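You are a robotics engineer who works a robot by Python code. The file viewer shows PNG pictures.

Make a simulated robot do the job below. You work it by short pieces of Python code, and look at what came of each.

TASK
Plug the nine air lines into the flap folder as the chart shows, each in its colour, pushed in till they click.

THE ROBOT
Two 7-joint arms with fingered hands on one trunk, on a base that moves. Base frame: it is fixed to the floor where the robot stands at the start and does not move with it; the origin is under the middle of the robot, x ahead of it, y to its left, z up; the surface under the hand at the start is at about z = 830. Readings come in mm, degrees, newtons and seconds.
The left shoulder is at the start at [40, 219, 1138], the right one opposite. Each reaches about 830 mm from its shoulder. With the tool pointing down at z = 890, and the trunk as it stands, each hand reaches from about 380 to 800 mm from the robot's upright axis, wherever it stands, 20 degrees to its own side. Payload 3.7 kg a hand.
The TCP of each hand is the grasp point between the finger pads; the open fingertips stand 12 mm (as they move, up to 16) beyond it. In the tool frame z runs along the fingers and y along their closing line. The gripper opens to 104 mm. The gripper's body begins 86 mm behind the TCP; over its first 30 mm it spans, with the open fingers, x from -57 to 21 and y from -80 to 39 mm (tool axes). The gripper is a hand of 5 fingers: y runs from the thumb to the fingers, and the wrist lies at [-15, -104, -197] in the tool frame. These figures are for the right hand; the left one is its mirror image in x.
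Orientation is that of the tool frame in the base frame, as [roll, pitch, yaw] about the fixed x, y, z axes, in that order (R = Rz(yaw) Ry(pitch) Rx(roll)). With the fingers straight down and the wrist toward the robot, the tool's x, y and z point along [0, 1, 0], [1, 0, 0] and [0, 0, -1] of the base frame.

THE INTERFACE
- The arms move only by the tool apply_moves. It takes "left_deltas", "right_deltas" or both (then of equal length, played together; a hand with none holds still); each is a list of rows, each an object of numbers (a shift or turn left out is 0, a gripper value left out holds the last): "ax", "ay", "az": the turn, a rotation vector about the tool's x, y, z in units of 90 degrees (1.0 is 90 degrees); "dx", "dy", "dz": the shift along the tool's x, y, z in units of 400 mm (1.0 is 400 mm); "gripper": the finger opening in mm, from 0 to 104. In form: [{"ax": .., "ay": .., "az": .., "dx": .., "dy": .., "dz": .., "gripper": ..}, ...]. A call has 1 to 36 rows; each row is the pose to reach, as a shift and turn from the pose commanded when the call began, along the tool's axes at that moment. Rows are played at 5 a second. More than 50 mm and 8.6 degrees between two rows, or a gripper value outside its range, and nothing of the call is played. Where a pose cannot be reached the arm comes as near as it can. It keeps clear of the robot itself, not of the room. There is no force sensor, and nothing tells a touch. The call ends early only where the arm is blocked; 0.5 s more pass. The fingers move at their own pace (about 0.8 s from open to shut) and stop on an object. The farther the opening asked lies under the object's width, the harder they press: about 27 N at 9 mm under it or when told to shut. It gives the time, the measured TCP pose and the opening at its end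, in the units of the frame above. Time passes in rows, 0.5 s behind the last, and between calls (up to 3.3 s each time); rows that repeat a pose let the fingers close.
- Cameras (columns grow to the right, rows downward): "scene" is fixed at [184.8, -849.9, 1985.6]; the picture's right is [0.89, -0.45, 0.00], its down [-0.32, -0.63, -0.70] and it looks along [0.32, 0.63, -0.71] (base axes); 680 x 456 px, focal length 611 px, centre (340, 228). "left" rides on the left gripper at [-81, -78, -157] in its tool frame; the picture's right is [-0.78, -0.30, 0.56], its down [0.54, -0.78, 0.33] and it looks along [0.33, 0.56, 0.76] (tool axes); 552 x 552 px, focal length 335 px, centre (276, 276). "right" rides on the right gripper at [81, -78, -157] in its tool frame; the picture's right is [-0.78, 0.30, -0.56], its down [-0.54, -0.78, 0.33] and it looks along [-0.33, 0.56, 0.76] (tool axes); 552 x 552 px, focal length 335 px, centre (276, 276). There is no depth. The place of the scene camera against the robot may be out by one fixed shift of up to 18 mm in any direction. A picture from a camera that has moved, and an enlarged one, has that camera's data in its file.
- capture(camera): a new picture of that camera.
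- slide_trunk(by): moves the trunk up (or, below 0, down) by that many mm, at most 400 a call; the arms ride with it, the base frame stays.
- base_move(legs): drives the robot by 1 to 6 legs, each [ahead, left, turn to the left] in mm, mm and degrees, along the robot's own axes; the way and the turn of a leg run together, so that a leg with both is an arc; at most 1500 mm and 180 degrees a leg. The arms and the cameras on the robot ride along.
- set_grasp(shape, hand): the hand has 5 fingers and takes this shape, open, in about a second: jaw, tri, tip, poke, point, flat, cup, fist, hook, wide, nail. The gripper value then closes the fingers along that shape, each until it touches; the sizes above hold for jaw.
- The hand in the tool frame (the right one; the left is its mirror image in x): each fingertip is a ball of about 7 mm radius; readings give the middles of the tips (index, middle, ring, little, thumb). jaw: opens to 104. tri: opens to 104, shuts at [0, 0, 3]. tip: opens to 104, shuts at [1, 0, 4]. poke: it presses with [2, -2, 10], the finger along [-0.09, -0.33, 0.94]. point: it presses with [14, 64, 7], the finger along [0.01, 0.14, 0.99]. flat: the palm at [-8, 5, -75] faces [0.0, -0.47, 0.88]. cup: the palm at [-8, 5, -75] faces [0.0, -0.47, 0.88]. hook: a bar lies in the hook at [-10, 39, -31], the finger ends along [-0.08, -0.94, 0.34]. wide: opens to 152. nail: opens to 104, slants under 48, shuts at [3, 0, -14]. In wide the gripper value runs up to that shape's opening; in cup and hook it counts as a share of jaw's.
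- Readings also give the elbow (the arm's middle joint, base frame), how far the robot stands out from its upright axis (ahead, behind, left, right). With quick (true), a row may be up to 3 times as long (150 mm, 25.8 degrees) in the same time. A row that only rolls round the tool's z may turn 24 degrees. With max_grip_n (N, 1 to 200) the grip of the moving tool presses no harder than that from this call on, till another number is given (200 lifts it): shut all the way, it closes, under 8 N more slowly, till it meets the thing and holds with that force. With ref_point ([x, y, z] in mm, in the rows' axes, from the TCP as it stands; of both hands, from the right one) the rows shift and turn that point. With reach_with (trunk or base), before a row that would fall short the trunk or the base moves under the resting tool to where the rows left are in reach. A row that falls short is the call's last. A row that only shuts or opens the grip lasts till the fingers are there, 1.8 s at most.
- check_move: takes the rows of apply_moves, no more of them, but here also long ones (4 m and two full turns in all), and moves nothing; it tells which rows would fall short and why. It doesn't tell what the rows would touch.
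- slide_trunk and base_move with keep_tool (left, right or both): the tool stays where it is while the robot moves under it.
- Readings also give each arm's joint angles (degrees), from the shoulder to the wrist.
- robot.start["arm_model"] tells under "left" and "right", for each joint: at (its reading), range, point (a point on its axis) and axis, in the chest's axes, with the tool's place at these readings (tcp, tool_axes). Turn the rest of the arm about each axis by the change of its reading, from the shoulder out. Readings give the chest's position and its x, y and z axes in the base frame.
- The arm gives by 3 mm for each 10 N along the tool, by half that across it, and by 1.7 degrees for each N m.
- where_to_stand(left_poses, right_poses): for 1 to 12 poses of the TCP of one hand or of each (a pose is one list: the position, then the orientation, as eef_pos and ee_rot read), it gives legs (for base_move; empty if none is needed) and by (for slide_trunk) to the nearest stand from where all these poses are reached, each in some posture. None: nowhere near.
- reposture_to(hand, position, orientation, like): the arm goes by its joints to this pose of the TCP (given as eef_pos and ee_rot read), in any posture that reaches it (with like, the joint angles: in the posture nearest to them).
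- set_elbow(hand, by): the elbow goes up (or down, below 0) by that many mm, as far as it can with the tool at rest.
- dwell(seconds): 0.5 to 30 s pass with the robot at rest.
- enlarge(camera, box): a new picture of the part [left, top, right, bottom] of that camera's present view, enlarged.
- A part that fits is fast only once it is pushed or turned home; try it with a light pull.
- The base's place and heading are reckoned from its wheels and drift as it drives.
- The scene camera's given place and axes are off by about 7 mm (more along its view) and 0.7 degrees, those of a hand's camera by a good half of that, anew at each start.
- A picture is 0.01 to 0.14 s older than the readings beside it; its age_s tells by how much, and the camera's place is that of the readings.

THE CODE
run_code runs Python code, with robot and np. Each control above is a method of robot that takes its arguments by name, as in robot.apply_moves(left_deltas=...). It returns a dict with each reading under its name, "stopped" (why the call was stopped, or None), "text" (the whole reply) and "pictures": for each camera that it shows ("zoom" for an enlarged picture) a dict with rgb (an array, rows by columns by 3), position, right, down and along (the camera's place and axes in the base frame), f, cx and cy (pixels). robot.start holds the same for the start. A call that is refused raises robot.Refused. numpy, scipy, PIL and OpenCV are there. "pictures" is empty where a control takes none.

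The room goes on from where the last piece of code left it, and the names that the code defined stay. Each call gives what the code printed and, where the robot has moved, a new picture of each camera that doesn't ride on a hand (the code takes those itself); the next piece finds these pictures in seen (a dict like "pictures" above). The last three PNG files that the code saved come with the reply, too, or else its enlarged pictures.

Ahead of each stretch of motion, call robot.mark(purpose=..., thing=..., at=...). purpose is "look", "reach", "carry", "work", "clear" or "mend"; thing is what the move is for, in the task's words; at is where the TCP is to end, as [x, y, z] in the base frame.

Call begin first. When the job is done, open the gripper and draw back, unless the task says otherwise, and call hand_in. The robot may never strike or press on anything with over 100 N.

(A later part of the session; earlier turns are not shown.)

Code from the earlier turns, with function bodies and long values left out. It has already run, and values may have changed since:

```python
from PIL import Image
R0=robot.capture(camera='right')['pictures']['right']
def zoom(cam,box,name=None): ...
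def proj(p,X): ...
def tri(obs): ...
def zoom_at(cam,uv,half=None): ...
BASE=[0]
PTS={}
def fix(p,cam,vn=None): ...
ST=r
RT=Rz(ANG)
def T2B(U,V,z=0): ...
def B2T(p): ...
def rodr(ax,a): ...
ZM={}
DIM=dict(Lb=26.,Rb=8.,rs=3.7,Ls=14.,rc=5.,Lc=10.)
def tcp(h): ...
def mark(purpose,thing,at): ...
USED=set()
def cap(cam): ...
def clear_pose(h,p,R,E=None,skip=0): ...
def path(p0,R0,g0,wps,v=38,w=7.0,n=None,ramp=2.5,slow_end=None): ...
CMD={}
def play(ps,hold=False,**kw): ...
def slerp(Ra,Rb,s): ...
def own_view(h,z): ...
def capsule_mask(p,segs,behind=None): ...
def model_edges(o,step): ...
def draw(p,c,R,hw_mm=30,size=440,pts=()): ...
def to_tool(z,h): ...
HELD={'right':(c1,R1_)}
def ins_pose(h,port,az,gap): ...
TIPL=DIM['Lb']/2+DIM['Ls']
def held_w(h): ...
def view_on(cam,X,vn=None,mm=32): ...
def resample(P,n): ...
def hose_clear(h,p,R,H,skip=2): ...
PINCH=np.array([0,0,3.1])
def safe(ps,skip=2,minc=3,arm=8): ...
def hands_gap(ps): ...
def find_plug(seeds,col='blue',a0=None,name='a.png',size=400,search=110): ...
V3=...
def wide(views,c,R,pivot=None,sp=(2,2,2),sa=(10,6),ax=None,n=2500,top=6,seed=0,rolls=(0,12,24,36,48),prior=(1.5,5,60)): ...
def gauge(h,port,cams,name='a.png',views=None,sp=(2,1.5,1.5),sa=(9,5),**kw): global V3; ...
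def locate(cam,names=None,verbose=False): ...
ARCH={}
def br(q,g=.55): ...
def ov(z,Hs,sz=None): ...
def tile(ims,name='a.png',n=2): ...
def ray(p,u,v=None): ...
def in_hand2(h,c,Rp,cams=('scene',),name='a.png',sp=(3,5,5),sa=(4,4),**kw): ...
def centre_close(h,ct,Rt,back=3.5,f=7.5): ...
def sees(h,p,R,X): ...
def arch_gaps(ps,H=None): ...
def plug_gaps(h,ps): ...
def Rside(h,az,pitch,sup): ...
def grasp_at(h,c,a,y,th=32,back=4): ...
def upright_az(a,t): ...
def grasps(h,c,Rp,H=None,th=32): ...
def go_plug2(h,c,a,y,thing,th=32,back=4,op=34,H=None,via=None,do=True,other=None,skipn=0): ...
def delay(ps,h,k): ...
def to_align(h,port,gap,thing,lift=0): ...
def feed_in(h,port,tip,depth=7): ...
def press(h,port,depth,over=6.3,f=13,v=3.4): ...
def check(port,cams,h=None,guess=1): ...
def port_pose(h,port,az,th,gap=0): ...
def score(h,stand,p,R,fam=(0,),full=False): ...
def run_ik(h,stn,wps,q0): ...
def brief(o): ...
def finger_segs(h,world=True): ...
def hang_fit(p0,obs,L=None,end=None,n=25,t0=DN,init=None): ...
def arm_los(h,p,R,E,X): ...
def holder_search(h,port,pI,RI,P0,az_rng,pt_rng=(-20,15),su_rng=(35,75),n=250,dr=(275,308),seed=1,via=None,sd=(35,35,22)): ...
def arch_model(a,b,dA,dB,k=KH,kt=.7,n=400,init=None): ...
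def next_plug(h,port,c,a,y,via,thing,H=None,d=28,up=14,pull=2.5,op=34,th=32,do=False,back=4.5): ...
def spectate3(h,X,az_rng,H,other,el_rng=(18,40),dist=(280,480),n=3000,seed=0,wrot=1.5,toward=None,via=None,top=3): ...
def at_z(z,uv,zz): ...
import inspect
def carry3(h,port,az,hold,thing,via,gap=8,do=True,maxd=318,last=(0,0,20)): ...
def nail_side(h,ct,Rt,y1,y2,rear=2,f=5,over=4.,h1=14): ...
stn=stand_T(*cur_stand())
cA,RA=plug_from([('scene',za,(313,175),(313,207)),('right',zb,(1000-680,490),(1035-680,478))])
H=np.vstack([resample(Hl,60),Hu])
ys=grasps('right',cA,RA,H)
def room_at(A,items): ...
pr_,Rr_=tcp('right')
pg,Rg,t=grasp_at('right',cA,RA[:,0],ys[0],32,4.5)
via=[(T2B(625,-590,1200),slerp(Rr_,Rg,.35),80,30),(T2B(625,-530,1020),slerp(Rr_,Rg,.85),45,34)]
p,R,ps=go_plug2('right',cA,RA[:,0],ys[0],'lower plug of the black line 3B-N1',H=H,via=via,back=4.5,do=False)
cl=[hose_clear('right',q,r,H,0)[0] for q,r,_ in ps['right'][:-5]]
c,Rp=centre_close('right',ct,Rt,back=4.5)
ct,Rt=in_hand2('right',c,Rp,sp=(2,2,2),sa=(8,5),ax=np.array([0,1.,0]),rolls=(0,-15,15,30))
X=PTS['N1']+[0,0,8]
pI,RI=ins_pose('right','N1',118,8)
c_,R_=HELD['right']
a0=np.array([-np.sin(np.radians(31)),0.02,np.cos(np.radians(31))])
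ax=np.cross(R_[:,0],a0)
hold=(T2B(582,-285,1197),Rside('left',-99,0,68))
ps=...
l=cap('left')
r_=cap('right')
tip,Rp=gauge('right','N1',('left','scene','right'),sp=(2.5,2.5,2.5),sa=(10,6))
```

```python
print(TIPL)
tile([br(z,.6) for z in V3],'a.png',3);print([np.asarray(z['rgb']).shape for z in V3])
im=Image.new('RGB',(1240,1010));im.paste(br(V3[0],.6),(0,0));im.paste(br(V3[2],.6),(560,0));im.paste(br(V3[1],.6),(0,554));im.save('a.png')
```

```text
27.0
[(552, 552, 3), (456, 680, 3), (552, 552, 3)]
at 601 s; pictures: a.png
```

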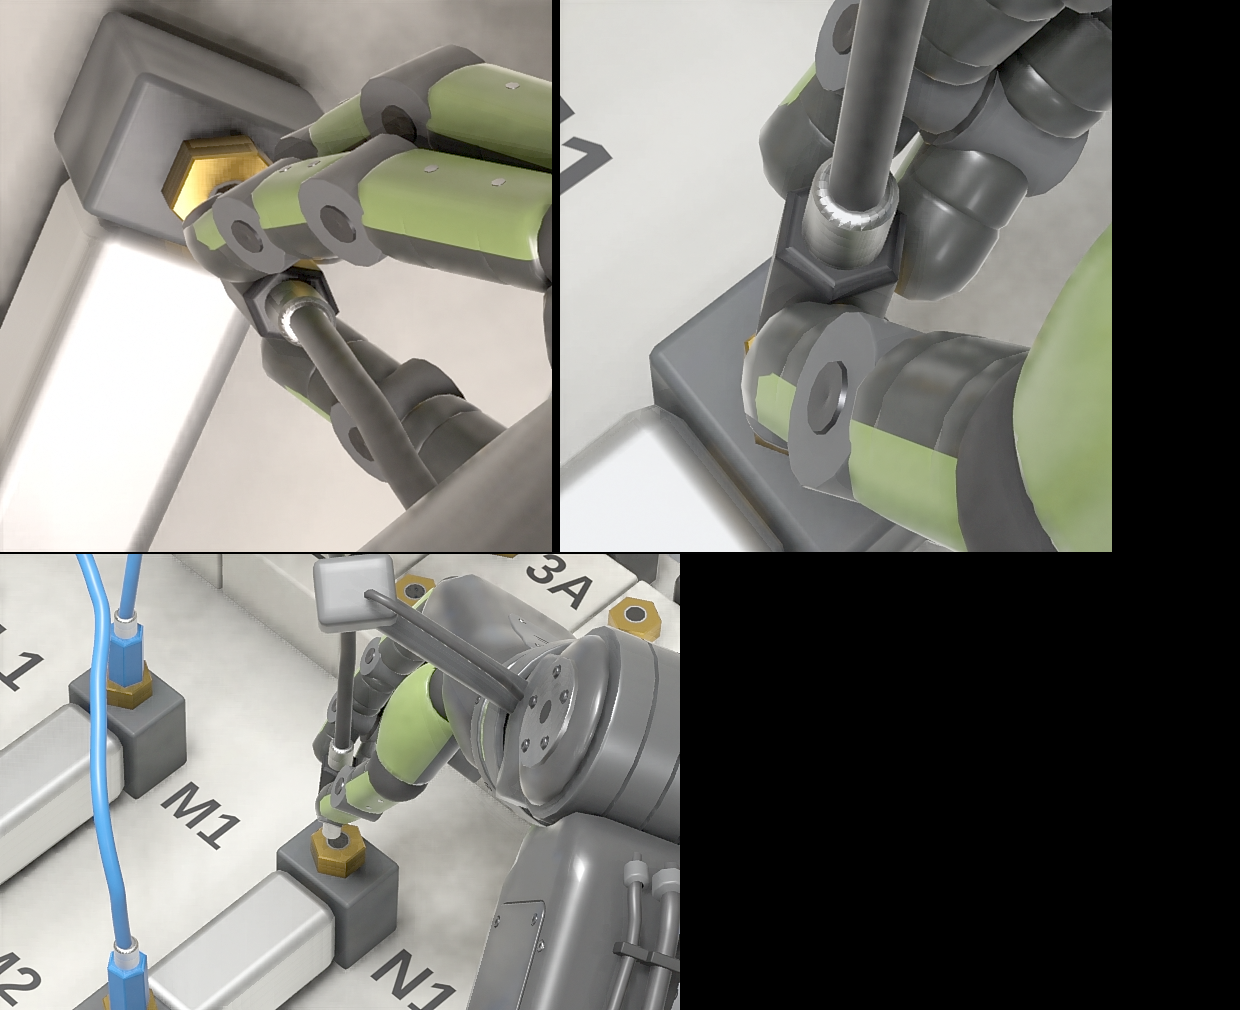

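```python
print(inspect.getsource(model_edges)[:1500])
C,e=tri([(V3[0],305,318),(V3[1],341,199),(V3[2],297,192)]);c,Rp=held_w('right');print(B2T(C-PTS['N1']),e,'model collar',B2T(c-Rp[:,0]*23-PTS['N1']))
z=V3[1];im=br(z,.6).crop((300,170,380,330)).resize((480,960),Image.BICUBIC);im.save('a.png')
```

```text
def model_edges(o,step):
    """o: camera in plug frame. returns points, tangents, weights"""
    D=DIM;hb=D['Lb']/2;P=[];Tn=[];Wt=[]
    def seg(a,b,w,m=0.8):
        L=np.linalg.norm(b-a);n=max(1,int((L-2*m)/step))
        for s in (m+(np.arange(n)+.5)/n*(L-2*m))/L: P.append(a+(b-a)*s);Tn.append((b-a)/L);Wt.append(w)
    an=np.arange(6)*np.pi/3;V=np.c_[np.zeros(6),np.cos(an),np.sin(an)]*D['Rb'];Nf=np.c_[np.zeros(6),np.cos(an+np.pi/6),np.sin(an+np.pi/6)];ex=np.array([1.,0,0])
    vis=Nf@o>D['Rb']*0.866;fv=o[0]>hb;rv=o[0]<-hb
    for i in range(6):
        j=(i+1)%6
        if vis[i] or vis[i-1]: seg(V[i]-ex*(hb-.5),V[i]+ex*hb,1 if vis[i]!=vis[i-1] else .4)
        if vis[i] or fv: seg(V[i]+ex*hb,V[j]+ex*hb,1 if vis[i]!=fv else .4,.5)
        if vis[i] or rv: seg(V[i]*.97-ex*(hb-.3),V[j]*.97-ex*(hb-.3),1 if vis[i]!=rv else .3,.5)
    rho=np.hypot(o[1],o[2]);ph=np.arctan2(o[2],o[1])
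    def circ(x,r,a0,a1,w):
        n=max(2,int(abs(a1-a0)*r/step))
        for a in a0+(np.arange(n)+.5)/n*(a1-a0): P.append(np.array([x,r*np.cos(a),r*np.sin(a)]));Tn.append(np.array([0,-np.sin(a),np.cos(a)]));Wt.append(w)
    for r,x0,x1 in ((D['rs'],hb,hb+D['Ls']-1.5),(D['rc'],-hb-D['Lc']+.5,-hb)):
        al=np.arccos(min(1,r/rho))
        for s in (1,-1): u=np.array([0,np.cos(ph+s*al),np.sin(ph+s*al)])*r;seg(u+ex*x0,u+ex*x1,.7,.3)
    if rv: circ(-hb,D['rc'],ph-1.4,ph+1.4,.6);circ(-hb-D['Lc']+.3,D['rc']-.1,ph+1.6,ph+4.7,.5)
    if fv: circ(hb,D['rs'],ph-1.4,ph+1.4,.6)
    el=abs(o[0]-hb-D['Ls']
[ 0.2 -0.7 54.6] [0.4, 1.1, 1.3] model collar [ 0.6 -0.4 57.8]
at 601 s; pictures: a.png
```

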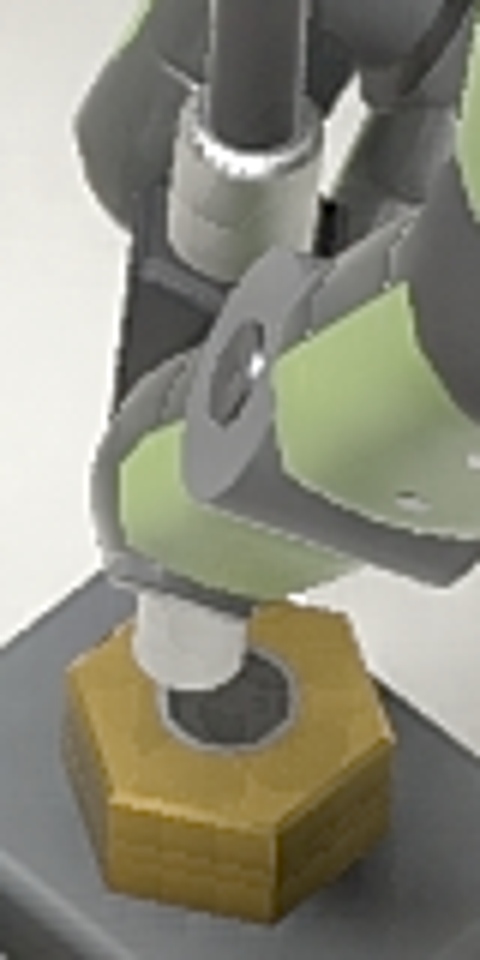

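```python
print(DIM);Lp=DIM['Lb']+DIM['Lc']+DIM['Ls']
C,e=tri([(V3[0],305,318),(V3[1],342,190.8),(V3[2],297,192)]);o,d=ray(V3[1],331,280.5);d/=np.linalg.norm(d);b=(C-o)@d;t_=b+np.sqrt(Lp**2-(np.linalg.norm(C-o)**2-b*b));T_=o+d*t_;a=(T_-C)/Lp
print(B2T(C-PTS['N1']),e,'tip',B2T(T_-PTS['N1']),'tilt',np.degrees(B2T(a)[:2]))
ax=np.cross(Rp[:,0],a);Rn=rodr(ax/np.linalg.norm(ax),np.arcsin(np.linalg.norm(ax)))@Rp;p,R=tcp('right');HELD['right']=(R.T@(T_-a*TIPL-p),R.T@Rn)
tip,Rp=gauge('right','N1',None,views=V3,sp=(.5,.5,.5),sa=(1.2,1.2),rolls=(-8,0,8),prior=(1.5,2,20))
```

```text
{'Lb': 26, 'Rb': 7.7, 'rs': 3.5, 'Ls': 14.0, 'rc': 4.6, 'Lc': 10.0}
[ 0.7 -0.4 56.8] [0.2, 0.1, 0.3] tip [-4.   0.1  7. ] tilt [-5.4  0.5]
tip-port (U,V,z) [-4.97, -1.01, 8.32] tilt [-6.2 -0.4] score [44. 44. 42.] in hand [-0.5 -2.9  7.4] theta 28.2 ay -4.3
   others [([-4.9, -1.0, 8.3], 130), ([-4.8, -0.8, 8.2], 122), ([-4.8, -0.8, 8.2], 121)]
at 601 s; pictures: a.png
```

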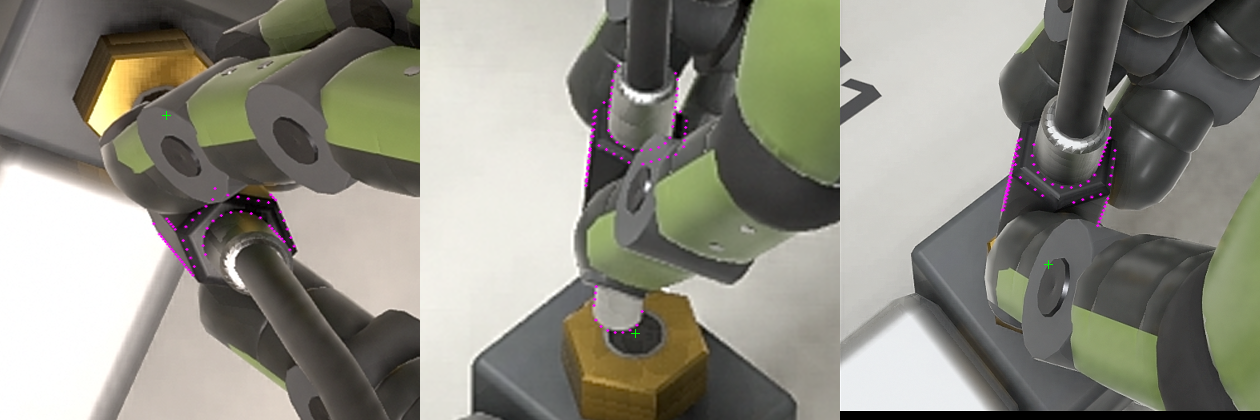

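```python
c,Rp=held_w('right');p,R=tcp('right');HELD['right']=(R.T@(c+T2B(.4,.5,-.6)-p),R.T@Rp)
to_align('right','N1',3.5,'lower plug of the black line 3B-N1 into N1')
c,Rp=held_w('right')
tip,Rp=gauge('right','N1',('left','scene','right'),sp=(1,1,1),sa=(2,2),rolls=(-8,0,8),prior=(1.5,3,20))
```

```text
right 2 rows {'table': 103, 'board': 49, 'chart': 241, 'wall': 465, 'plugs': 79} arm 99 q [ 14.  29. -13. 114.  63. -77.   6.] elbow [ 252. -515.  957.] margin 29 max j2 29
92 {}
right t 602.3 tcp [ 540.8 -258.7  920. ] gap 3.6 q [ 14.  29. -13. 115.  63. -77.   6.] elbow [ 251.  -515.9  957.9] chest z 1224.2
   err [ 0.4 -0.4 -0.2] [-0.4 -0.1  0.1]
left sees ['4A', '4B'] corr [0.51, 0.52, -0.0, 0.1, -0.09, 0.08] maxres px 0.0
tip-port (U,V,z) [-0.74, -0.3, 4.45] tilt [-1.1  0.3] score [44. 30. 47.] in hand [ 0.3 -2.8  7.1] theta 27.1 ay -4.9
   others [([-0.5, -0.1, 4.4], 121), ([-0.5, -0.8, 4.5], 113), ([0.7, 0.8, 3.6], 108)]
at 603 s; pictures: scene, a.png
```

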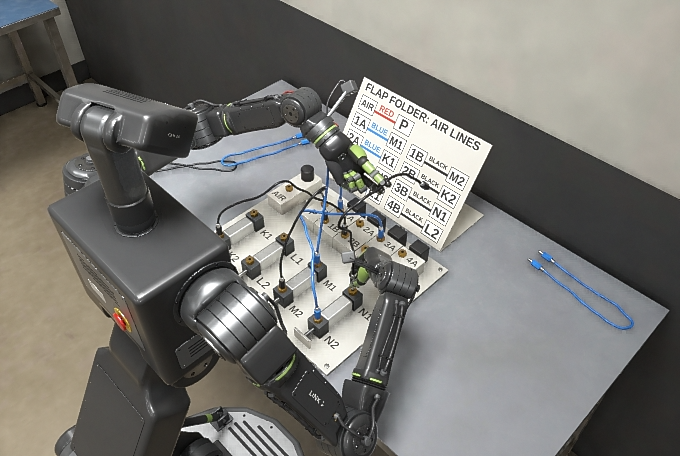

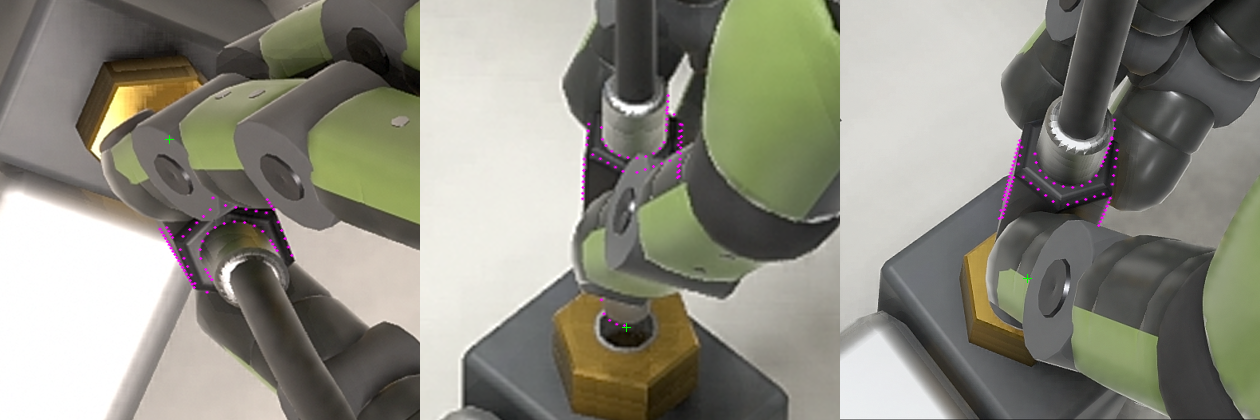

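```python
mark('work','lower plug of the black line 3B-N1 into N1',CMD['right'][0]-[0,0,18])
feed_in('right','N1',PTS['N1']+T2B(-.2,.1,4.0));tip,Rp=gauge('right','N1',('left','scene','right'),sp=(2,.7,.7),sa=(2,2),rolls=(-8,0,8),name='b.png');e=tip-PTS['N1']
if e[2]<-2.5 and np.hypot(*e[:2])<2 and np.degrees(np.arccos(-Rp[2,0]))<4:
    press('right','N1',min(-e[2],6.5),over=6,f=13);check('N1',('left','scene','right'),'right')
```

```text
tcp [ 540.2 -258.8  912.4] lag [-0.3 -0.4  3.2] tips [8.2, 9.2, 4.0] [-8.7, 7.8, 4.2] [0.2, -13.7, 3.4]
left sees ['4A', '4B'] corr [0.65, 0.53, -0.35, 0.13, -0.11, 0.06] maxres px 0.01
tip-port (U,V,z) [-0.85, -0.54, -4.24] tilt [-2.5  0.3] score [41. 39. 44.] in hand [-0.9 -2.   7.8] theta 26.4 ay -6.2
   others [([-0.7, -0.4, -4.2], 123), ([-0.7, -0.4, -4.2], 123)]
tcp [ 541.9 -259.5  899.7] lag [ 2.6 -2.7  6.2] tips [10.3, 9.0, 4.4] [-8.4, 4.9, 3.2] [1.2, -12.3, 3.0]
left sees ['4A', '4B'] corr [0.47, 0.86, 0.8, 0.13, -0.12, 0.12] maxres px 0.02
right sees ['L1', 'AIR'] corr [0.37, 1.45, 0.99, 0.13, 0.04, 0.04] maxres px 0.01
N1 gap -0.17 tilt [-0.6 -1.2] score [48. 48. 49.] [np.float64(0.0), np.float64(-0.2)]
at 606 s; pictures: scene, b.png, a.png
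```

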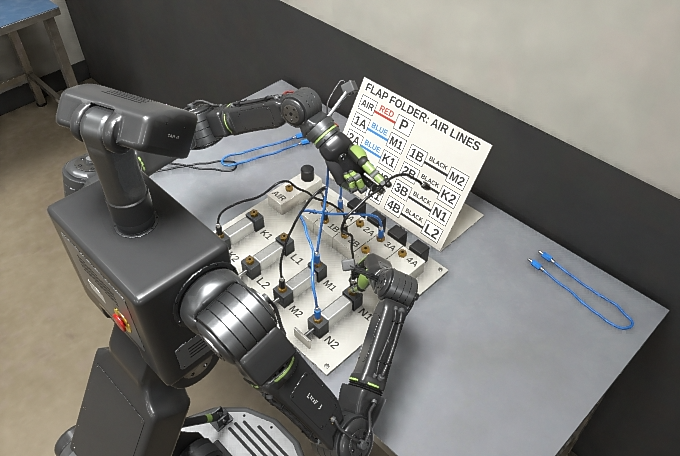

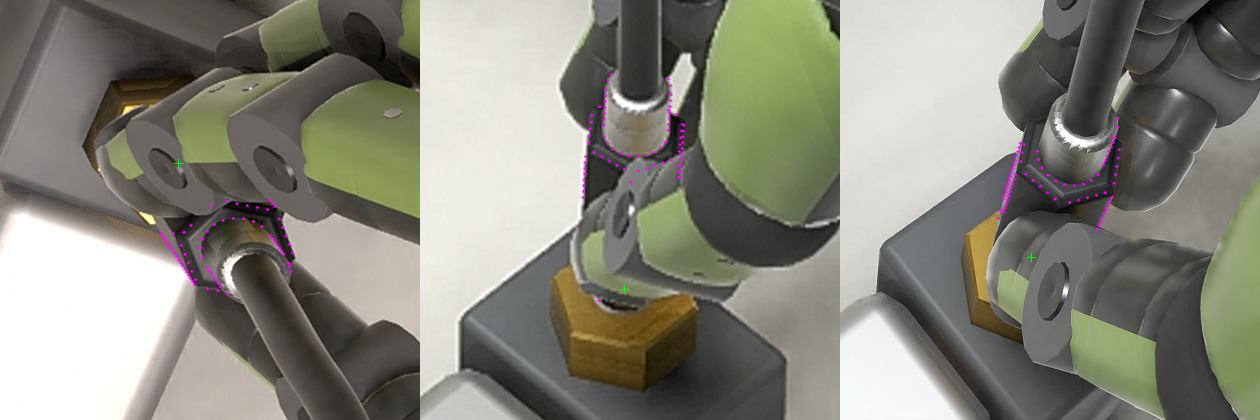

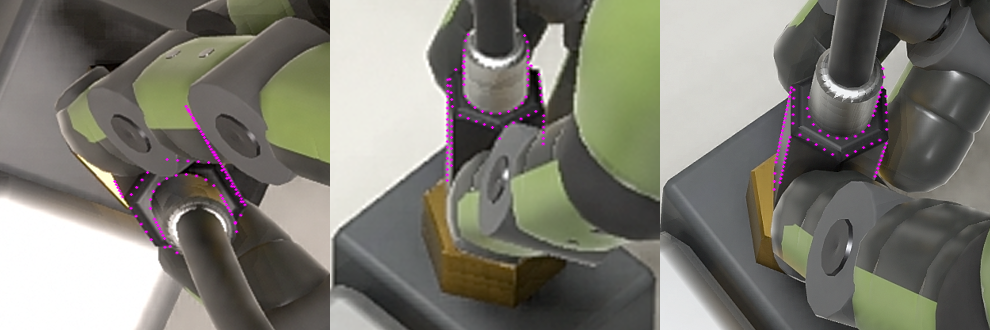

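```python
USED.add('N1');l=cap('left');s=cap('scene')
cB,RB=find_plug({'left':(328,124),'scene':(425,186)},'black',search=70,a0=T2B(.8,-.2,-.55)/np.linalg.norm([.8,-.2,-.55]))
pl,Rl=tcp('left');pin=pl+Rl[:,2]*2.5;col=cB-RB[:,0]*23
H2=np.array([(1-u)**2*pin+2*u*(1-u)*(col-RB[:,0]*55)+u*u*col for u in np.linspace(0,1,15)])
sf=fix(s,'scene');lf=fix(l,'left');zs=zoom('scene',[310,150,450,300]);tile([ov(lf,[H2]),br(zs,.7)],'b.png',2)
ys=grasps('right',cB,RB,H2)
```

```text
left sees ['4A', '4B'] corr [0.47, 0.87, 0.81, 0.13, -0.12, 0.12] maxres px 0.02
blob [ 711.8 -303.5 1117.8] [0.3, 0.3] plug [ 708.8 -300.3 1122. ] axis [0.67, -0.02, -0.74] score [ 69. 102.] flats [-132, -56, -3, 48, 124, 177]
0 az 146 reach 52 hands 65 hose (12, 8) room 219 {}
1 az 86 reach 26 hands 30 hose (12, 8) room 212 {}
2 az 26 reach 24 hands -4 hose (12, 8) room 162 {}
4 az -94 reach 8 hands -23 hose (12, 8) room 197 {}
5 az -154 reach 31 hands 35 hose (12, 8) room 212 {}
at 606 s; pictures: a.png, b.png
```

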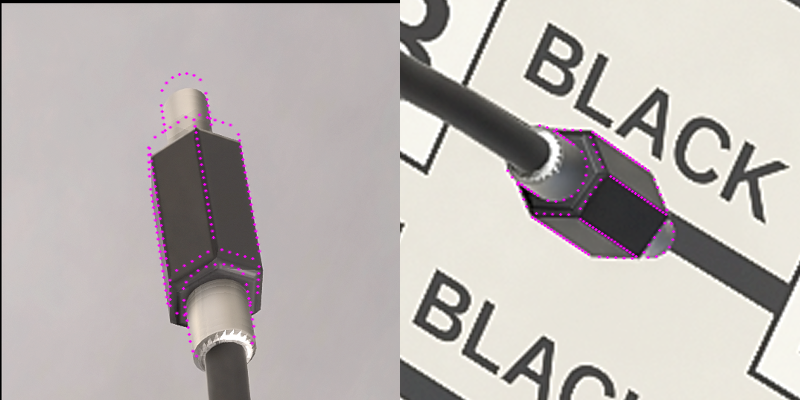

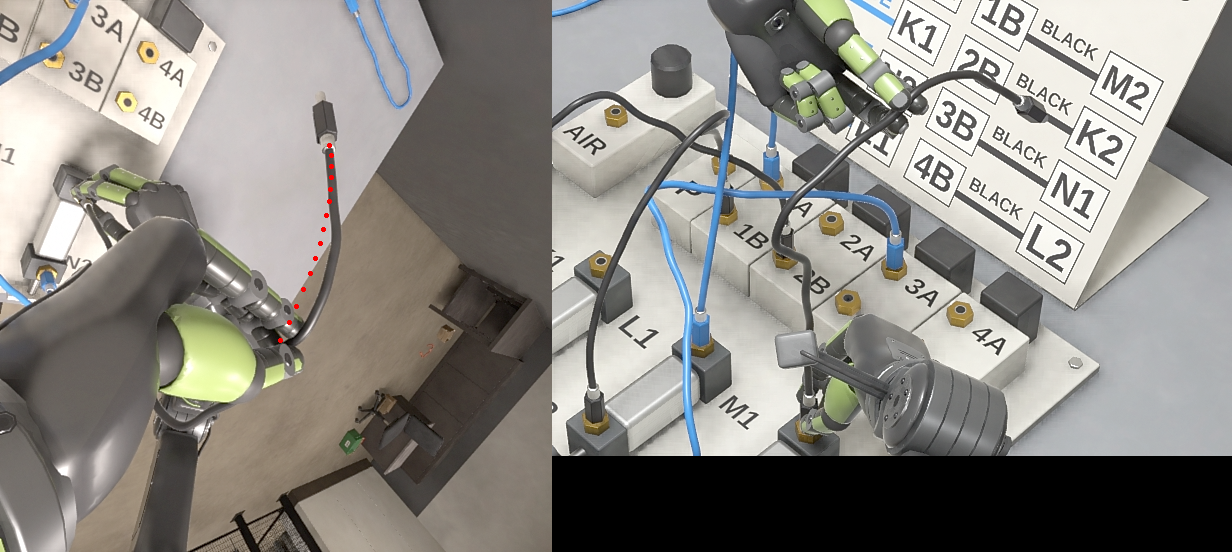

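```python
vs=[view_on('left',cB,locate('left')),view_on('scene',cB)];f=wide(vs,cB-RB[:,0]*2,RB,sp=(2.5,2,2),sa=(5,5),n=2500,prior=(3,10,60))[0];cB,RB=f[:2];print(B2T(cB),B2T(RB[:,0]).round(2),np.round(f[2]))
zsf=fix(dict(zs,base=BASE[0]),'scene')
Hl=hang_fit(PTS['N1']+[0,0,36],[(zsf,[(258,380),(257,320),(252,270),(235,255),(226,240),(240,210),(280,170),(320,135),(345,112)]),(lf,[(155,405),(160,430),(180,447),(200,440),(225,418),(245,400)]),(lf,[(92,207),(105,225),(120,243)])],L=335,end=pin,n=19,init=np.array([PTS['N1']+[0,0,36],T2B(530,-265,1030),T2B(490,-285,1110),pin]))
col=cB-RB[:,0]*23;H2=hang_fit(pin,[(zsf,[(362,98),(385,80),(415,73),(445,85),(468,100)]),(lf,[(305,335),(320,305),(332,265),(337,225),(332,160)])],L=135,end=col,n=9,init=H2)
H=np.vstack([resample(Hl,60),resample(H2,25)]);tile([draw(z,cB+o,RB,size=400) for z,o in zip(vs,f[3])]+[ov(lf,[H]),ov(zsf,[H])],'a.png',2)
ys=grasps('right',cB,RB,resample(Hl,60))
for k in (0,1):
    p,R,t=grasp_at('right',cB,RB[:,0],ys[k]);print(k,'cam',B2T(p+R@[81,-78,-157]).round())
```

```text
left sees ['4A', '4B'] corr [0.47, 0.86, 0.79, 0.13, -0.12, 0.12] maxres px 0.02
[ 707.3 -301.2 1123.3] [ 0.7 -0.  -0.8] [ 97. 103.]
cost 254 [[540, -255, 935], [543, -252, 975], [540, -261, 1013], [523, -265, 1049], [510, -271, 1087], [490, -275, 1122], [472, -280, 1157], [492, -293, 1184], [531, -294, 1194], [572, -291, 1198]]
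cost 10 [[581, -291, 1200], [613, -292, 1202], [644, -293, 1189], [670, -295, 1166], [692, -301, 1142]]
0 az 146 reach 52 hands 66 hose (69, 19) room 221 {}
1 az 86 reach 25 hands 31 hose (-3, 19) room 214 {}
2 az 26 reach 24 hands -4 hose (-44, 18) room 164 {}
4 az -94 reach 8 hands -22 hose (63, 4) room 198 {}
5 az -154 reach 31 hands 35 hose (85, 4) room 213 {}
0 cam [ 562. -371. 1241.]
1 cam [ 527. -308. 1207.]
at 606 s; pictures: a.png
```

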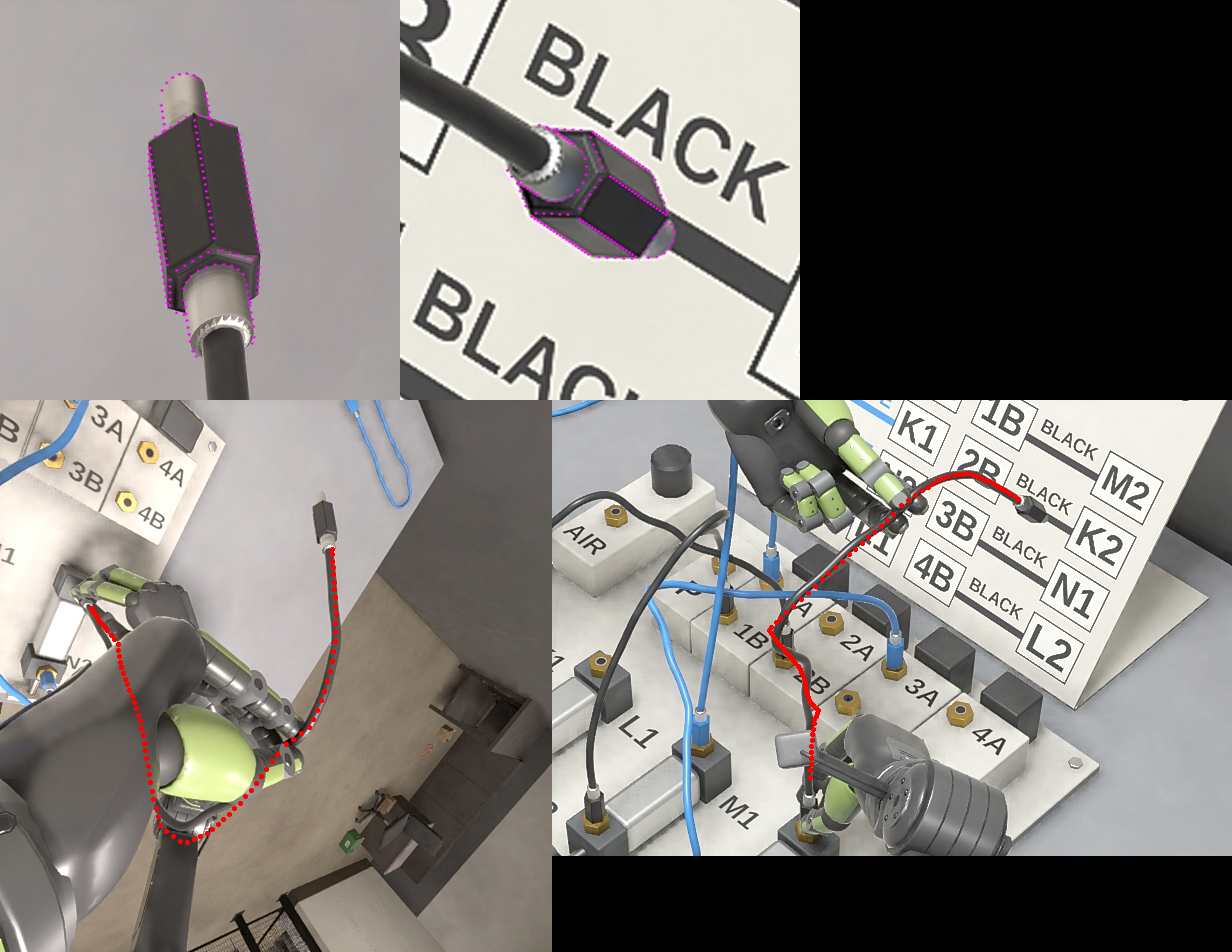

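```python
for th in (34,26,18,10):
    print('theta',th)
    for az in (60,68,76,84,92,100,110,120):
        p,R=port_pose('right','3B',az,th);c=clear_pose('right',p,R,skip=2);print('  ',az,{k:hose_clear('right',p,R,A_,0) for k,A_ in ARCH.items() if hose_clear('right',p,R,A_,0)[0]<18},c['plugs'],c['board'])
for roll in (0,8,14):
  for th in (32,36):
    y=rodr(RB[:,0],-np.radians(roll))@ys[1];p,R,t=grasp_at('right',cB,RB[:,0],y,th);print(roll,th,upright_az(RB[:,0],t),hose_clear('right',p,R,resample(Hl,60),0),hands_gap({'right':[(p,R)]}),int(score('right',stn,p,R)))
```

```text
theta 34
   60 {'1B': (-1, 19)} 20 27
   68 {'1B': (10, 19)} 16 27
   76 {'3A': (12, 3)} 12 27
   84 {'3A': (6, 3)} 9 27
   92 {'3A': (0, 3)} 7 27
   100 {'3A': (-5, 3)} 5 27
   110 {'3A': (-8, 3)} 5 27
   120 {'3A': (-2, 3)} 0 27
theta 26
   60 {'1B': (-18, 19), '1A': (1, 19)} 18 34
   68 {'3A': (13, 3), '1B': (-11, 19), '1A': (12, 19)} 14 34
   76 {'3A': (7, 3), '1B': (-2, 19)} 11 34
   84 {'3A': (1, 3), '1B': (8, 19)} 8 34
   92 {'3A': (-4, 3)} 6 34
   100 {'3A': (-8, 3)} 6 34
   110 {'3A': (-4, 3)} 6 34
   120 {'3A': (-2, 4)} 1 34
theta 18
   60 {'3A': (14, 3), '1B': (-17, 19), '1A': (-24, 19)} 16 34
   68 {'3A': (8, 3), '1B': (-27, 19), '1A': (-13, 19)} 12 34
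   76 {'3A': (1, 3), '1B': (-21, 19), '1A': (-1, 19)} 9 34
   84 {'3A': (-4, 3), '1B': (-15, 19), '1A': (10, 19)} 7 34
   92 {'3A': (-8, 3), '1B': (-5, 19)} 7 34
   100 {'3A': (-6, 3), '1B': (6, 19)} 7 34
   110 {'3A': (-4, 4)} 6 34
   120 {'3A': (-8, 4)} 3 34
theta 10
   60 {'3A': (7, 7), '1B': (-21, 18), '1A': (-9, 20)} 13 34
   68 {'3A': (2, 3), '1B': (-7, 19), '1A': (-17, 19)} 10 34
   76 {'3A': (-3, 3), '1B': (-15, 19), '1A': (-18, 19)} 7 34
   84 {'3A': (-8, 3), '1B': (-16, 19), '1A': (-9, 19)} 6 34
   92 {'3A': (-7, 3), '1B': (-15, 19), '1A': (1, 19)} 7 34
   100 {'3A': (-8, 4), '1B': (-14, 19), '1A': (13, 19)} 8 34
   110 {'3A': (-11, 4), '1B': (0, 19)} 8 34
   120 {'3A': (-12, 4), '1B': (16, 19)} 6 34
0 32 86 (-3, 19) 31 26
0 36 86 (4, 19) 37 27
8 32 94 (5, 19) 35 28
8 36 94 (16, 19) 41 30
14 32 100 (13, 19) 38 31
14 36 100 (24, 19) 44 33
at 606 s; pictures: none, as the robot has not moved
```

```python
y=rodr(RB[:,0],-np.radians(10))@ys[1]
via=[(T2B(590,-340,950),.1),(T2B(660,-385,1060),.65)]
ps=next_plug('right','N1',cB,RB[:,0],y,via,'black line 3B-N1, plug for 3B',H=H,th=35,do=False)
cl=[hose_clear('right',q,r,resample(Hl,60),0)[0] for q,r,_ in ps['right'][8:]];print(cl)
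if min(cl)>8 and hands_gap(ps)>25:
    mark('reach','black line 3B-N1, plug for 3B',ps['right'][-1][0]);play(ps)
    check('N1',('scene','left'));Image.open('a.png').save('b.png')
    ct,Rt=in_hand2('right',cB,RB,cams=('left',))
```

```text
right 24 rows {'table': 80, 'board': 26, 'chart': 231, 'wall': 344, 'plugs': 77} arm 96 q [ 30.  21.  -3. 112.  48. -58.   9.] elbow [ 330. -481.  977.] margin 31 max j2 34
hands 40 pre [ 706. -347. 1133.] {} [18, 20, 28, 48, 77, 91, 97, 96, 81, 73, 67, 55, 49, 42, 33, 24, 16, 12]
[26, 42, 70, 91, 97, 103, 107, 108, 102, 88, 69, 53, 41, 28, 19, 16]
right t 611.6 tcp [ 702.3 -300.8 1128.7] gap 35.6 q [ 30.  22.  -3. 113.  49. -58.  10.] elbow [ 329.3 -480.8  978.3] chest z 1224.2
   err [-0.4  2.   0. ] [-0.5 -0.2  0.2]
left sees ['4A', '4B'] corr [0.37, 1.2, -0.17, 0.26, -0.05, 0.12] maxres px 0.01
N1 gap 0.03 tilt [-0.9  1. ] score [78. 71.] [np.float64(-0.8), np.float64(-0.8)]
in hand [0.2 0.7 3.6] theta 35.4 ay -0.9 | pinch is back 0.3 off-axis -0.5 side 0.7 score [ 36. 103.] off [[0.0, -0.0, 0.0], [-1.4, 0.1, -0.2]]
    {'index': [-5.2, -7.3, 23.5], 'middle': [4.5, 7.7, 22.9], 'thumb': [0.2, -0.1, -25.5]}
at 612 s; pictures: scene, b.png, a.png
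```

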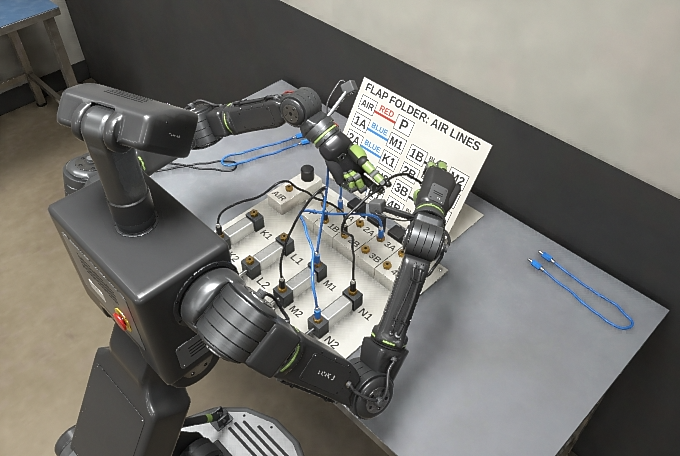

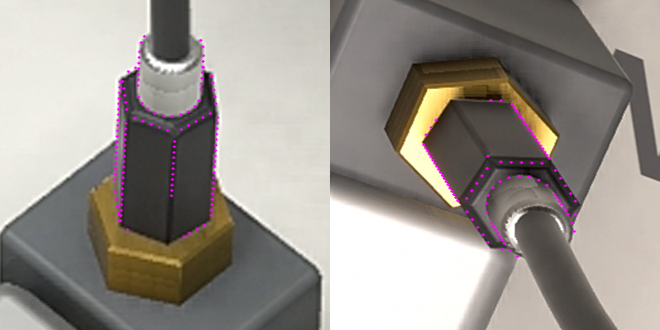

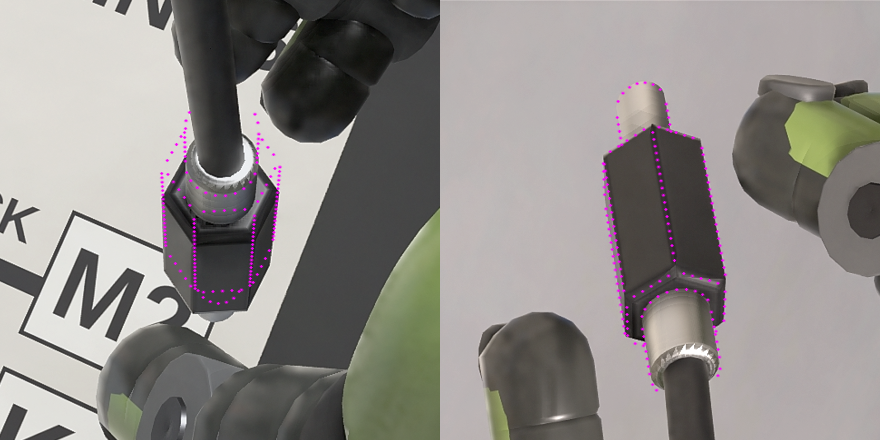

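```python
ct,Rt=in_hand2('right',cB,RB,cams=('left',))
```

```text
in hand [-0.7 -0.3  4.5] theta 35.0 ay -0.6 | pinch is back 1.6 off-axis -0.3 side -0.3 score [ 55. 102.] off [[0.0, -0.0, 0.0], [-1.5, 0.7, -0.8]]
    {'index': [-6.3, -7.6, 24.5], 'middle': [3.3, 7.6, 23.9], 'thumb': [-1.2, -0.3, -24.5]}
at 612 s; pictures: a.png
```

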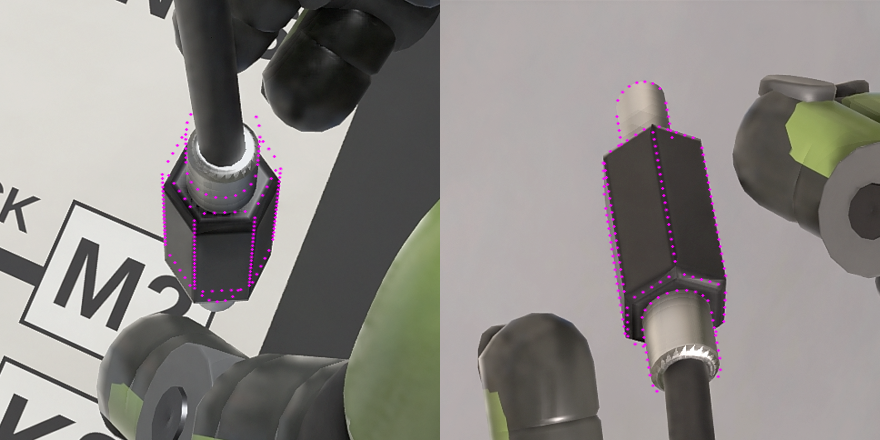

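```python
def in_hand3(h,ct,Rt,cam,name='a.png',sp=(3,3,3),sa=(3,3),**kw):
    """own camera alone first, then with the other camera shifted to agree"""
    p,R=tcp(h);zo=own_view(h,zoom_at(h,proj(own_view(h,R0),ct),60));zo['slack']=.15;zo['mask']=capsule_mask(zo,finger_segs(h,False),ct)
    f=wide([zo],ct,Rt,sp=sp,sa=sa,**{**dict(rolls=(0,-10,10),n=3600),**kw})[0];c1,R1=f[:2]
    z=to_tool(view_on(cam,p+R@ct),h);z['slack']=1.3;z['mask']=capsule_mask(z,finger_segs(h,False),ct);g=wide([z],ct,Rt,sp=sp,sa=sa,rolls=(0,-10,10),n=2400)[0]
    u1=c1-zo['position'];u1/=np.linalg.norm(u1);u2=g[0]-z['position'];u2/=np.linalg.norm(u2)
    W1=(np.eye(3)-np.outer(u1,u1))/.2**2+np.outer(u1,u1)/2.**2;W2=(np.eye(3)-np.outer(u2,u2))/2.**2+np.outer(u2,u2)/4.**2;c=np.linalg.solve(W1+W2,W1@c1+W2@g[0]);a=R1[:,0];n=np.cross(a,[0,1,0]);n/=np.linalg.norm(n);d=c-PINCH
    print('own',c1.round(1),np.round(f[2]),'other',g[0].round(1),np.round(g[2]),'->',c.round(1),'theta',round(np.degrees(np.arctan2(-a[0]*(1 if h=='right' else -1),a[2])),1),'ay',round(np.degrees(a[1]),1),'| back',round(d@a,1),'off-axis',round(d@n,1),'side',round(d[1],1))
    tile([draw(zo,c,R1),draw(z,g[0],g[1])],name,2);return c,R1
ct,Rt=in_hand3('right',ct,Rt,'left')
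```

```text
own [-2.  -1.3  6.1] [103.] other [-2.8  0.1  3.9] [104.] -> [-1.8 -1.5  5.8] theta 34.4 ay 0.2 | back 3.2 off-axis 0.0 side -1.5
at 612 s; pictures: a.png
```

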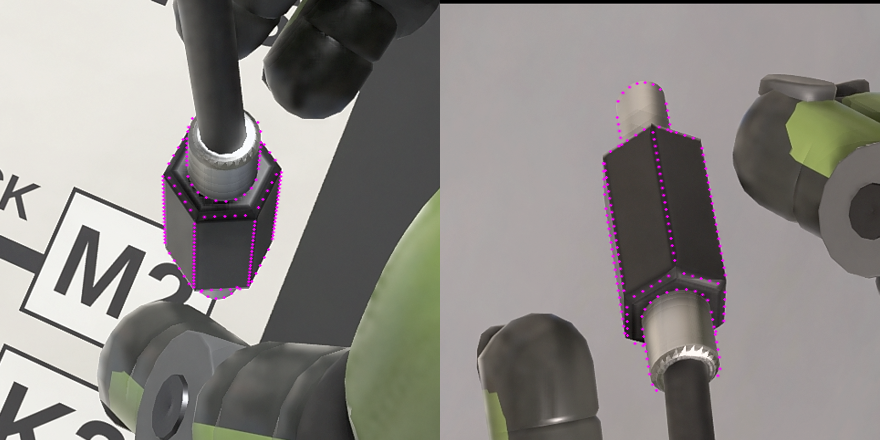

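```python
c,Rp=centre_close('right',ct,Rt,back=4.3)
p,R=tcp('right');ct,Rt=in_hand3('right',R.T@(c-p),R.T@Rp,'left',sp=(2,2,2),sa=(7,5),ax=np.array([0,1.,0]),rolls=(0,-15,15,30));HELD['right']=(ct,Rt)
pI,RI=ins_pose('right','3B',82,8);X=PTS['3B']+[0,0,6];Pn=resample(arch_model('N1','3B',-60,-50),80)
o=run_ik('right',stn,[(T2B(660,-260,1010),RI),(pI,RI)],ST['right_joint angles']);print(brief(o),'scene los',arm_los('right',pI,RI,T2B(*o[-1][4]),X))
Hs=np.vstack(list(ARCH.values())+[Pn]);q0,Q0=tcp('left');viaL=[(q0-Q0[:,2]*65,Q0)]
sp_=spectate3('left',X,(60,190),Hs,(pI,RI),el_rng=(18,50),dist=(280,560),via=viaL,top=5,n=6000)
```

```text
right t 613.5 tcp [ 701.  -301.4 1129.3] gap 9.5 q [ 29.  22.  -3. 113.  49. -58.  10.] elbow [ 327.8 -480.9  978. ] chest z 1224.2
[7.6, 11.7, 4.4] [-9.0, 11.5, 3.5] [-0.3, -11.9, 3.0]
own [-2.1  0.9  7.4] [56.] other [-5.5 -0.3  6. ] [71.] -> [-1.8  0.7  6.9] theta 30.9 ay 3.9 | back 4.2 off-axis -0.4 side 0.7
[21,19,E969] [9,21,E940] scene los -30
spectator [ 611.  -33. 1094.] uv [303. 156.] az,el,dist (79, 39, 408) turn 22 [28,30,E1153] [46,37,E1099] los 219
spectator [ 565.  -44. 1173.] uv [223.  90.] az,el,dist (86, 50, 454) turn 18 [28,30,E1153] [48,36,E1108] los 247
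spectator [ 642.    3. 1103.] uv [244.  68.] az,el,dist (76, 25, 399) turn 48 [28,30,E1153] [38,22,E1053] los 233
spectator [553. -18. 963.] uv [485. 119.] az,el,dist (77, 32, 298) turn 35 [28,30,E1153] [39,17,E1082] los 189
spectator [ 710.    3. 1086.] uv [120. 170.] az,el,dist (75, 21, 412) turn 50 [28,30,E1153] [37,26,E1020] los 234
at 614 s; pictures: scene, a.png
```

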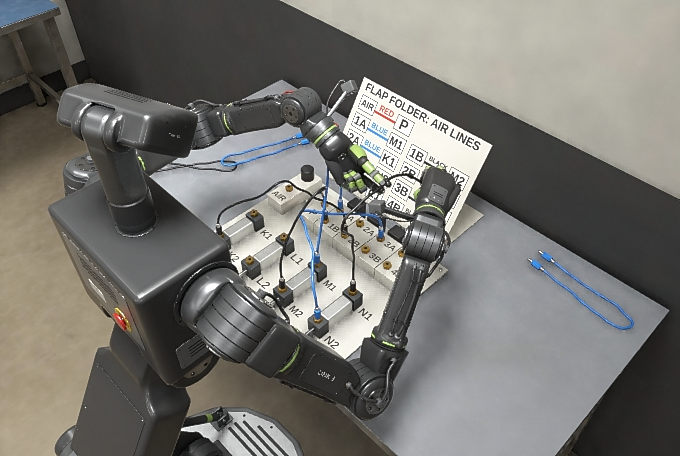

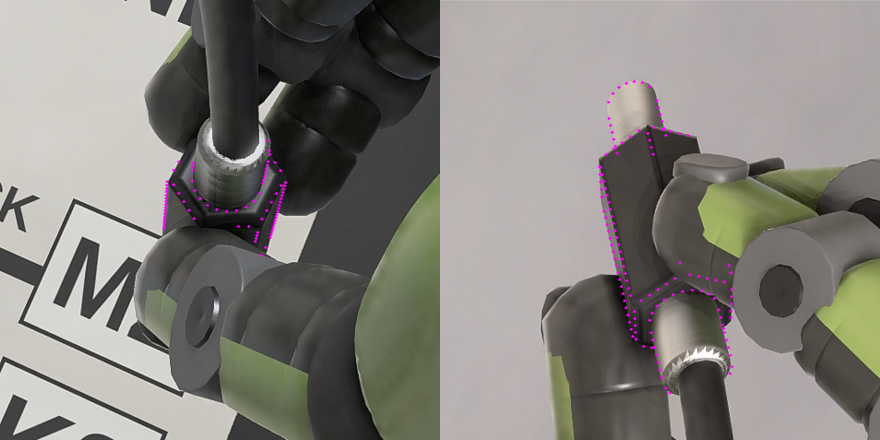

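```python
def carry_second2(h,port,az,sp_,via,thing,viah=(),gap=8,do=True,back=65,lag=5,last=(0,0,30)):
    o_='left' if h=='right' else 'right';pI,RI=ins_pose(h,port,az,gap);p0,R0_=tcp(h);q0,Q0=tcp(o_);z=Q0[:,2]
    pH=[(q0,Q0,20),(q0-z*3,Q0,36)]+path(q0-z*3,Q0,36,[(q0-z*back,Q0,40,24)]+[(P,slerp(Q0,sp_[1],s),40,26) for P,s in viah]+[(*sp_,40,16)])
    pL=path(p0,R0_,0,[(P,slerp(R0_,RI,s),0,26) for P,s in via]+[(pI+T2B(*last),RI,0,20),(pI,RI,0,12)]);ps=delay({o_:pH,h:pL},h,lag)
    ok=safe(ps);hg=hands_gap(ps);print(hg,arch_gaps(ps),plug_gaps(h,ps))
    if do and ok and hg>25: mark('carry',thing,pI);play(ps);print(ST[h+'_fingertips'][0],ST[h+'_fingertips'][4])
    return ps
args=('right','3B',82,sp_,[(T2B(680,-295,1030),.55),(T2B(650,-240,950),1)],'black line 3B-N1, plug for 3B');kw=dict(viah=[(T2B(592,-110,1245),.3),(T2B(600,-15,1195),.8)],last=(-1,-16,7))
ps=carry_second2(*args,do=False,**kw)
print([min(hose_clear('left',a,b,A_,0)[0] for A_ in ARCH.values()) for a,b,_ in ps['left']]);print([min(hose_clear('right',a,b,A_,0)[0] for A_ in ARCH.values()) for a,b,_ in ps['right']])
```

```text
left 23 rows {'table': 212, 'board': 159, 'chart': 220, 'wall': 332, 'plugs': 116} arm 185 q [ 52.  47. -44.  87. 123. -78. 108.] elbow [ 356.  294. 1099.] margin 29 max j2 50
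right 23 rows {'table': 105, 'board': 52, 'chart': 160, 'wall': 349, 'plugs': 18} arm 61 q [ 22.   2. -19. 106.  10. -82.  49.] elbow [ 303. -373.  937.] margin 25 max j2 21
41 {'l:1A': (38, 4), 'r:3A': (12, 2), 'r:1B': (21, 19)} {'3A': 54, '2B': 72, '1B': 144, '1A': 124}
[73, 71, 68, 60, 51, 40, 38, 38, 47, 51, 54, 57, 65, 71, 71, 67, 62, 57, 53, 50, 47, 44, 43]
[180, 180, 180, 180, 180, 177, 165, 148, 132, 119, 107, 91, 73, 59, 46, 29, 18, 13, 12, 12, 12, 12, 12]
at 614 s; pictures: scene
```

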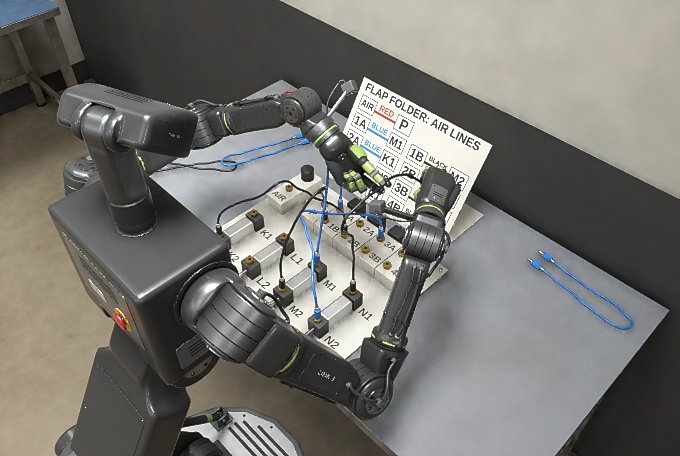

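```python
print((Pn[::8]@RT).round().astype(int).tolist())
for az in (45,55,65,75,85,95,105,115,125,135):
    p,R=ins_pose('right','3B',az,-5);o=run_ik('right',stn,[(T2B(660,-260,1010),R),(p,R)],ST['right_joint angles']);E=T2B(*o[-1][4]);w=p+R@ZM['right']['wt'];F=np.array([E+(w-E)*k for k in np.linspace(0,1,10)])
    print(az,'wrist',B2T(w).round(),'cam',B2T(p+R@[81,-78,-157]).round(),'own hose',hose_clear('right',p,R,Pn[:55],0),{k:hose_clear('right',p,R,A_,0) for k,A_ in ARCH.items() if hose_clear('right',p,R,A_,0)[0]<15},'forearm',int(np.linalg.norm(F[:,None]-np.vstack([Pn,ARCH['3A']])[None],axis=2).min()-50),clear_pose('right',p,R,skip=2)['plugs'],brief(o))
```

```text
[[537, -256, 918], [542, -252, 967], [552, -242, 1013], [563, -231, 1059], [573, -221, 1106], [601, -223, 1138], [623, -222, 1099], [630, -213, 1052], [640, -201, 1005], [649, -192, 958]]
45 wrist [ 503. -187. 1079.] cam [ 601. -144. 1092.] own hose (-6, 17) {'3A': (8, 18), '1B': (-8, 19), '1A': (-2, 19)} forearm 8 32 [20,12,E956] [-10,9,E935]
55 wrist [ 505. -213. 1079.] cam [ 594. -154. 1092.] own hose (-24, 17) {'1B': (-5, 19), '1A': (8, 19)} forearm 11 27 [20,13,E954] [-4,15,E930]
65 wrist [ 512. -238. 1079.] cam [ 589. -165. 1092.] own hose (-38, 17) {'1B': (0, 19)} forearm 5 21 [20,15,E957] [1,17,E930]
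75 wrist [ 523. -262. 1079.] cam [ 586. -176. 1092.] own hose (-27, 17) {'1B': (9, 19)} forearm 4 16 [21,17,E963] [6,20,E933]
85 wrist [ 538. -283. 1079.] cam [ 585. -188. 1092.] own hose (-9, 17) {'3A': (9, 3)} forearm 11 11 [21,20,E972] [11,22,E939]
95 wrist [ 556. -301. 1079.] cam [ 586. -199. 1092.] own hose (-8, 20) {'3A': (0, 3)} forearm 24 8 [21,23,E984] [15,25,E949]
105 wrist [ 577. -317. 1079.] cam [ 589. -211. 1092.] own hose (-16, 19) {'3A': (-7, 3)} forearm 39 6 [22,25,E998] [18,27,E960]
115 wrist [ 601. -328. 1079.] cam [ 594. -221. 1092.] own hose (-13, 19) {'3A': (-10, 3)} forearm 55 7 [23,25,E1013] [20,27,E974]
125 wrist [ 626. -335. 1079.] cam [ 601. -231. 1092.] own hose (-2, 19) {'3A': (-3, 3)} forearm 63 3 [25,25,E1029] [21,27,E989]
135 wrist [ 651. -337. 1079.] cam [ 609. -239. 1092.] own hose (-3, 19) {'3A': (-1, 9)} forearm 69 0 [26,22,E1046] [21,24,E1005]
at 614 s; pictures: none, as the robot has not moved
```

```python
args=('right','3B',95,sp_,[(T2B(690,-300,1030),.55),(T2B(660,-242,950),1)],'black line 3B-N1, plug for 3B');kw['last']=(1,-16,7)
ps=carry_second2(*args,do=True,**kw)
l=cap('left');r_=cap('right');tile([br(l,.8),br(r_,.8)],'b.png',2)
tip,Rp=gauge('right','3B',('left','right'),sp=(2.5,2.5,2.5),sa=(12,7))
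```

```text
left 23 rows {'table': 212, 'board': 159, 'chart': 220, 'wall': 332, 'plugs': 116} arm 185 q [ 52.  47. -44.  87. 123. -78. 108.] elbow [ 356.  294. 1099.] margin 29 max j2 50
right 23 rows {'table': 105, 'board': 52, 'chart': 156, 'wall': 341, 'plugs': 14} arm 69 q [ 26.   8. -20. 102.  25. -80.  40.] elbow [ 322. -406.  949.] margin 30 max j2 21
41 {'l:1A': (38, 4), 'r:3A': (3, 3), 'r:1B': (37, 19)} {'3A': 54, '2B': 72, '1B': 144, '1A': 124}
left t 620.0 tcp [ 613.8  -34.6 1093.5] gap 39.3 q [ 52.  47. -44.  88. 122. -77. 110.] elbow [ 352.9  297.  1098.9] chest z 1224.6
   err [ 2.7 -1.6 -0. ] [0.1 0.1 0.1]
right t 620.0 tcp [ 653.3 -188.3  924.5] gap 0.0 q [ 28.  14. -25. 102.  29. -77.  45.] elbow [ 326.8 -428.8  959.7] chest z 1224.6
   err [1.2 1.5 0.4] [0.1 0.  0.1]
[7.9, 2.1, 3.1] [-0.4, -4.5, 2.0]
right sees ['2A', 'P'] corr [0.09, 0.43, 0.81, 0.14, -0.02, 0.01] maxres px 0.0
tip-port (U,V,z) [1.65, 7.16, 7.89] tilt [9.3 4.6] score [17. 32.] in hand [ 0.4 -3.2  9.6] theta 26.0 ay 13.0
   others [([-7.1, 7.4, 6.1], 44), ([1.7, 8.1, 4.1], 44), ([3.8, 9.5, 12.2], 43)]
at 622 s; pictures: scene, b.png, a.png
```

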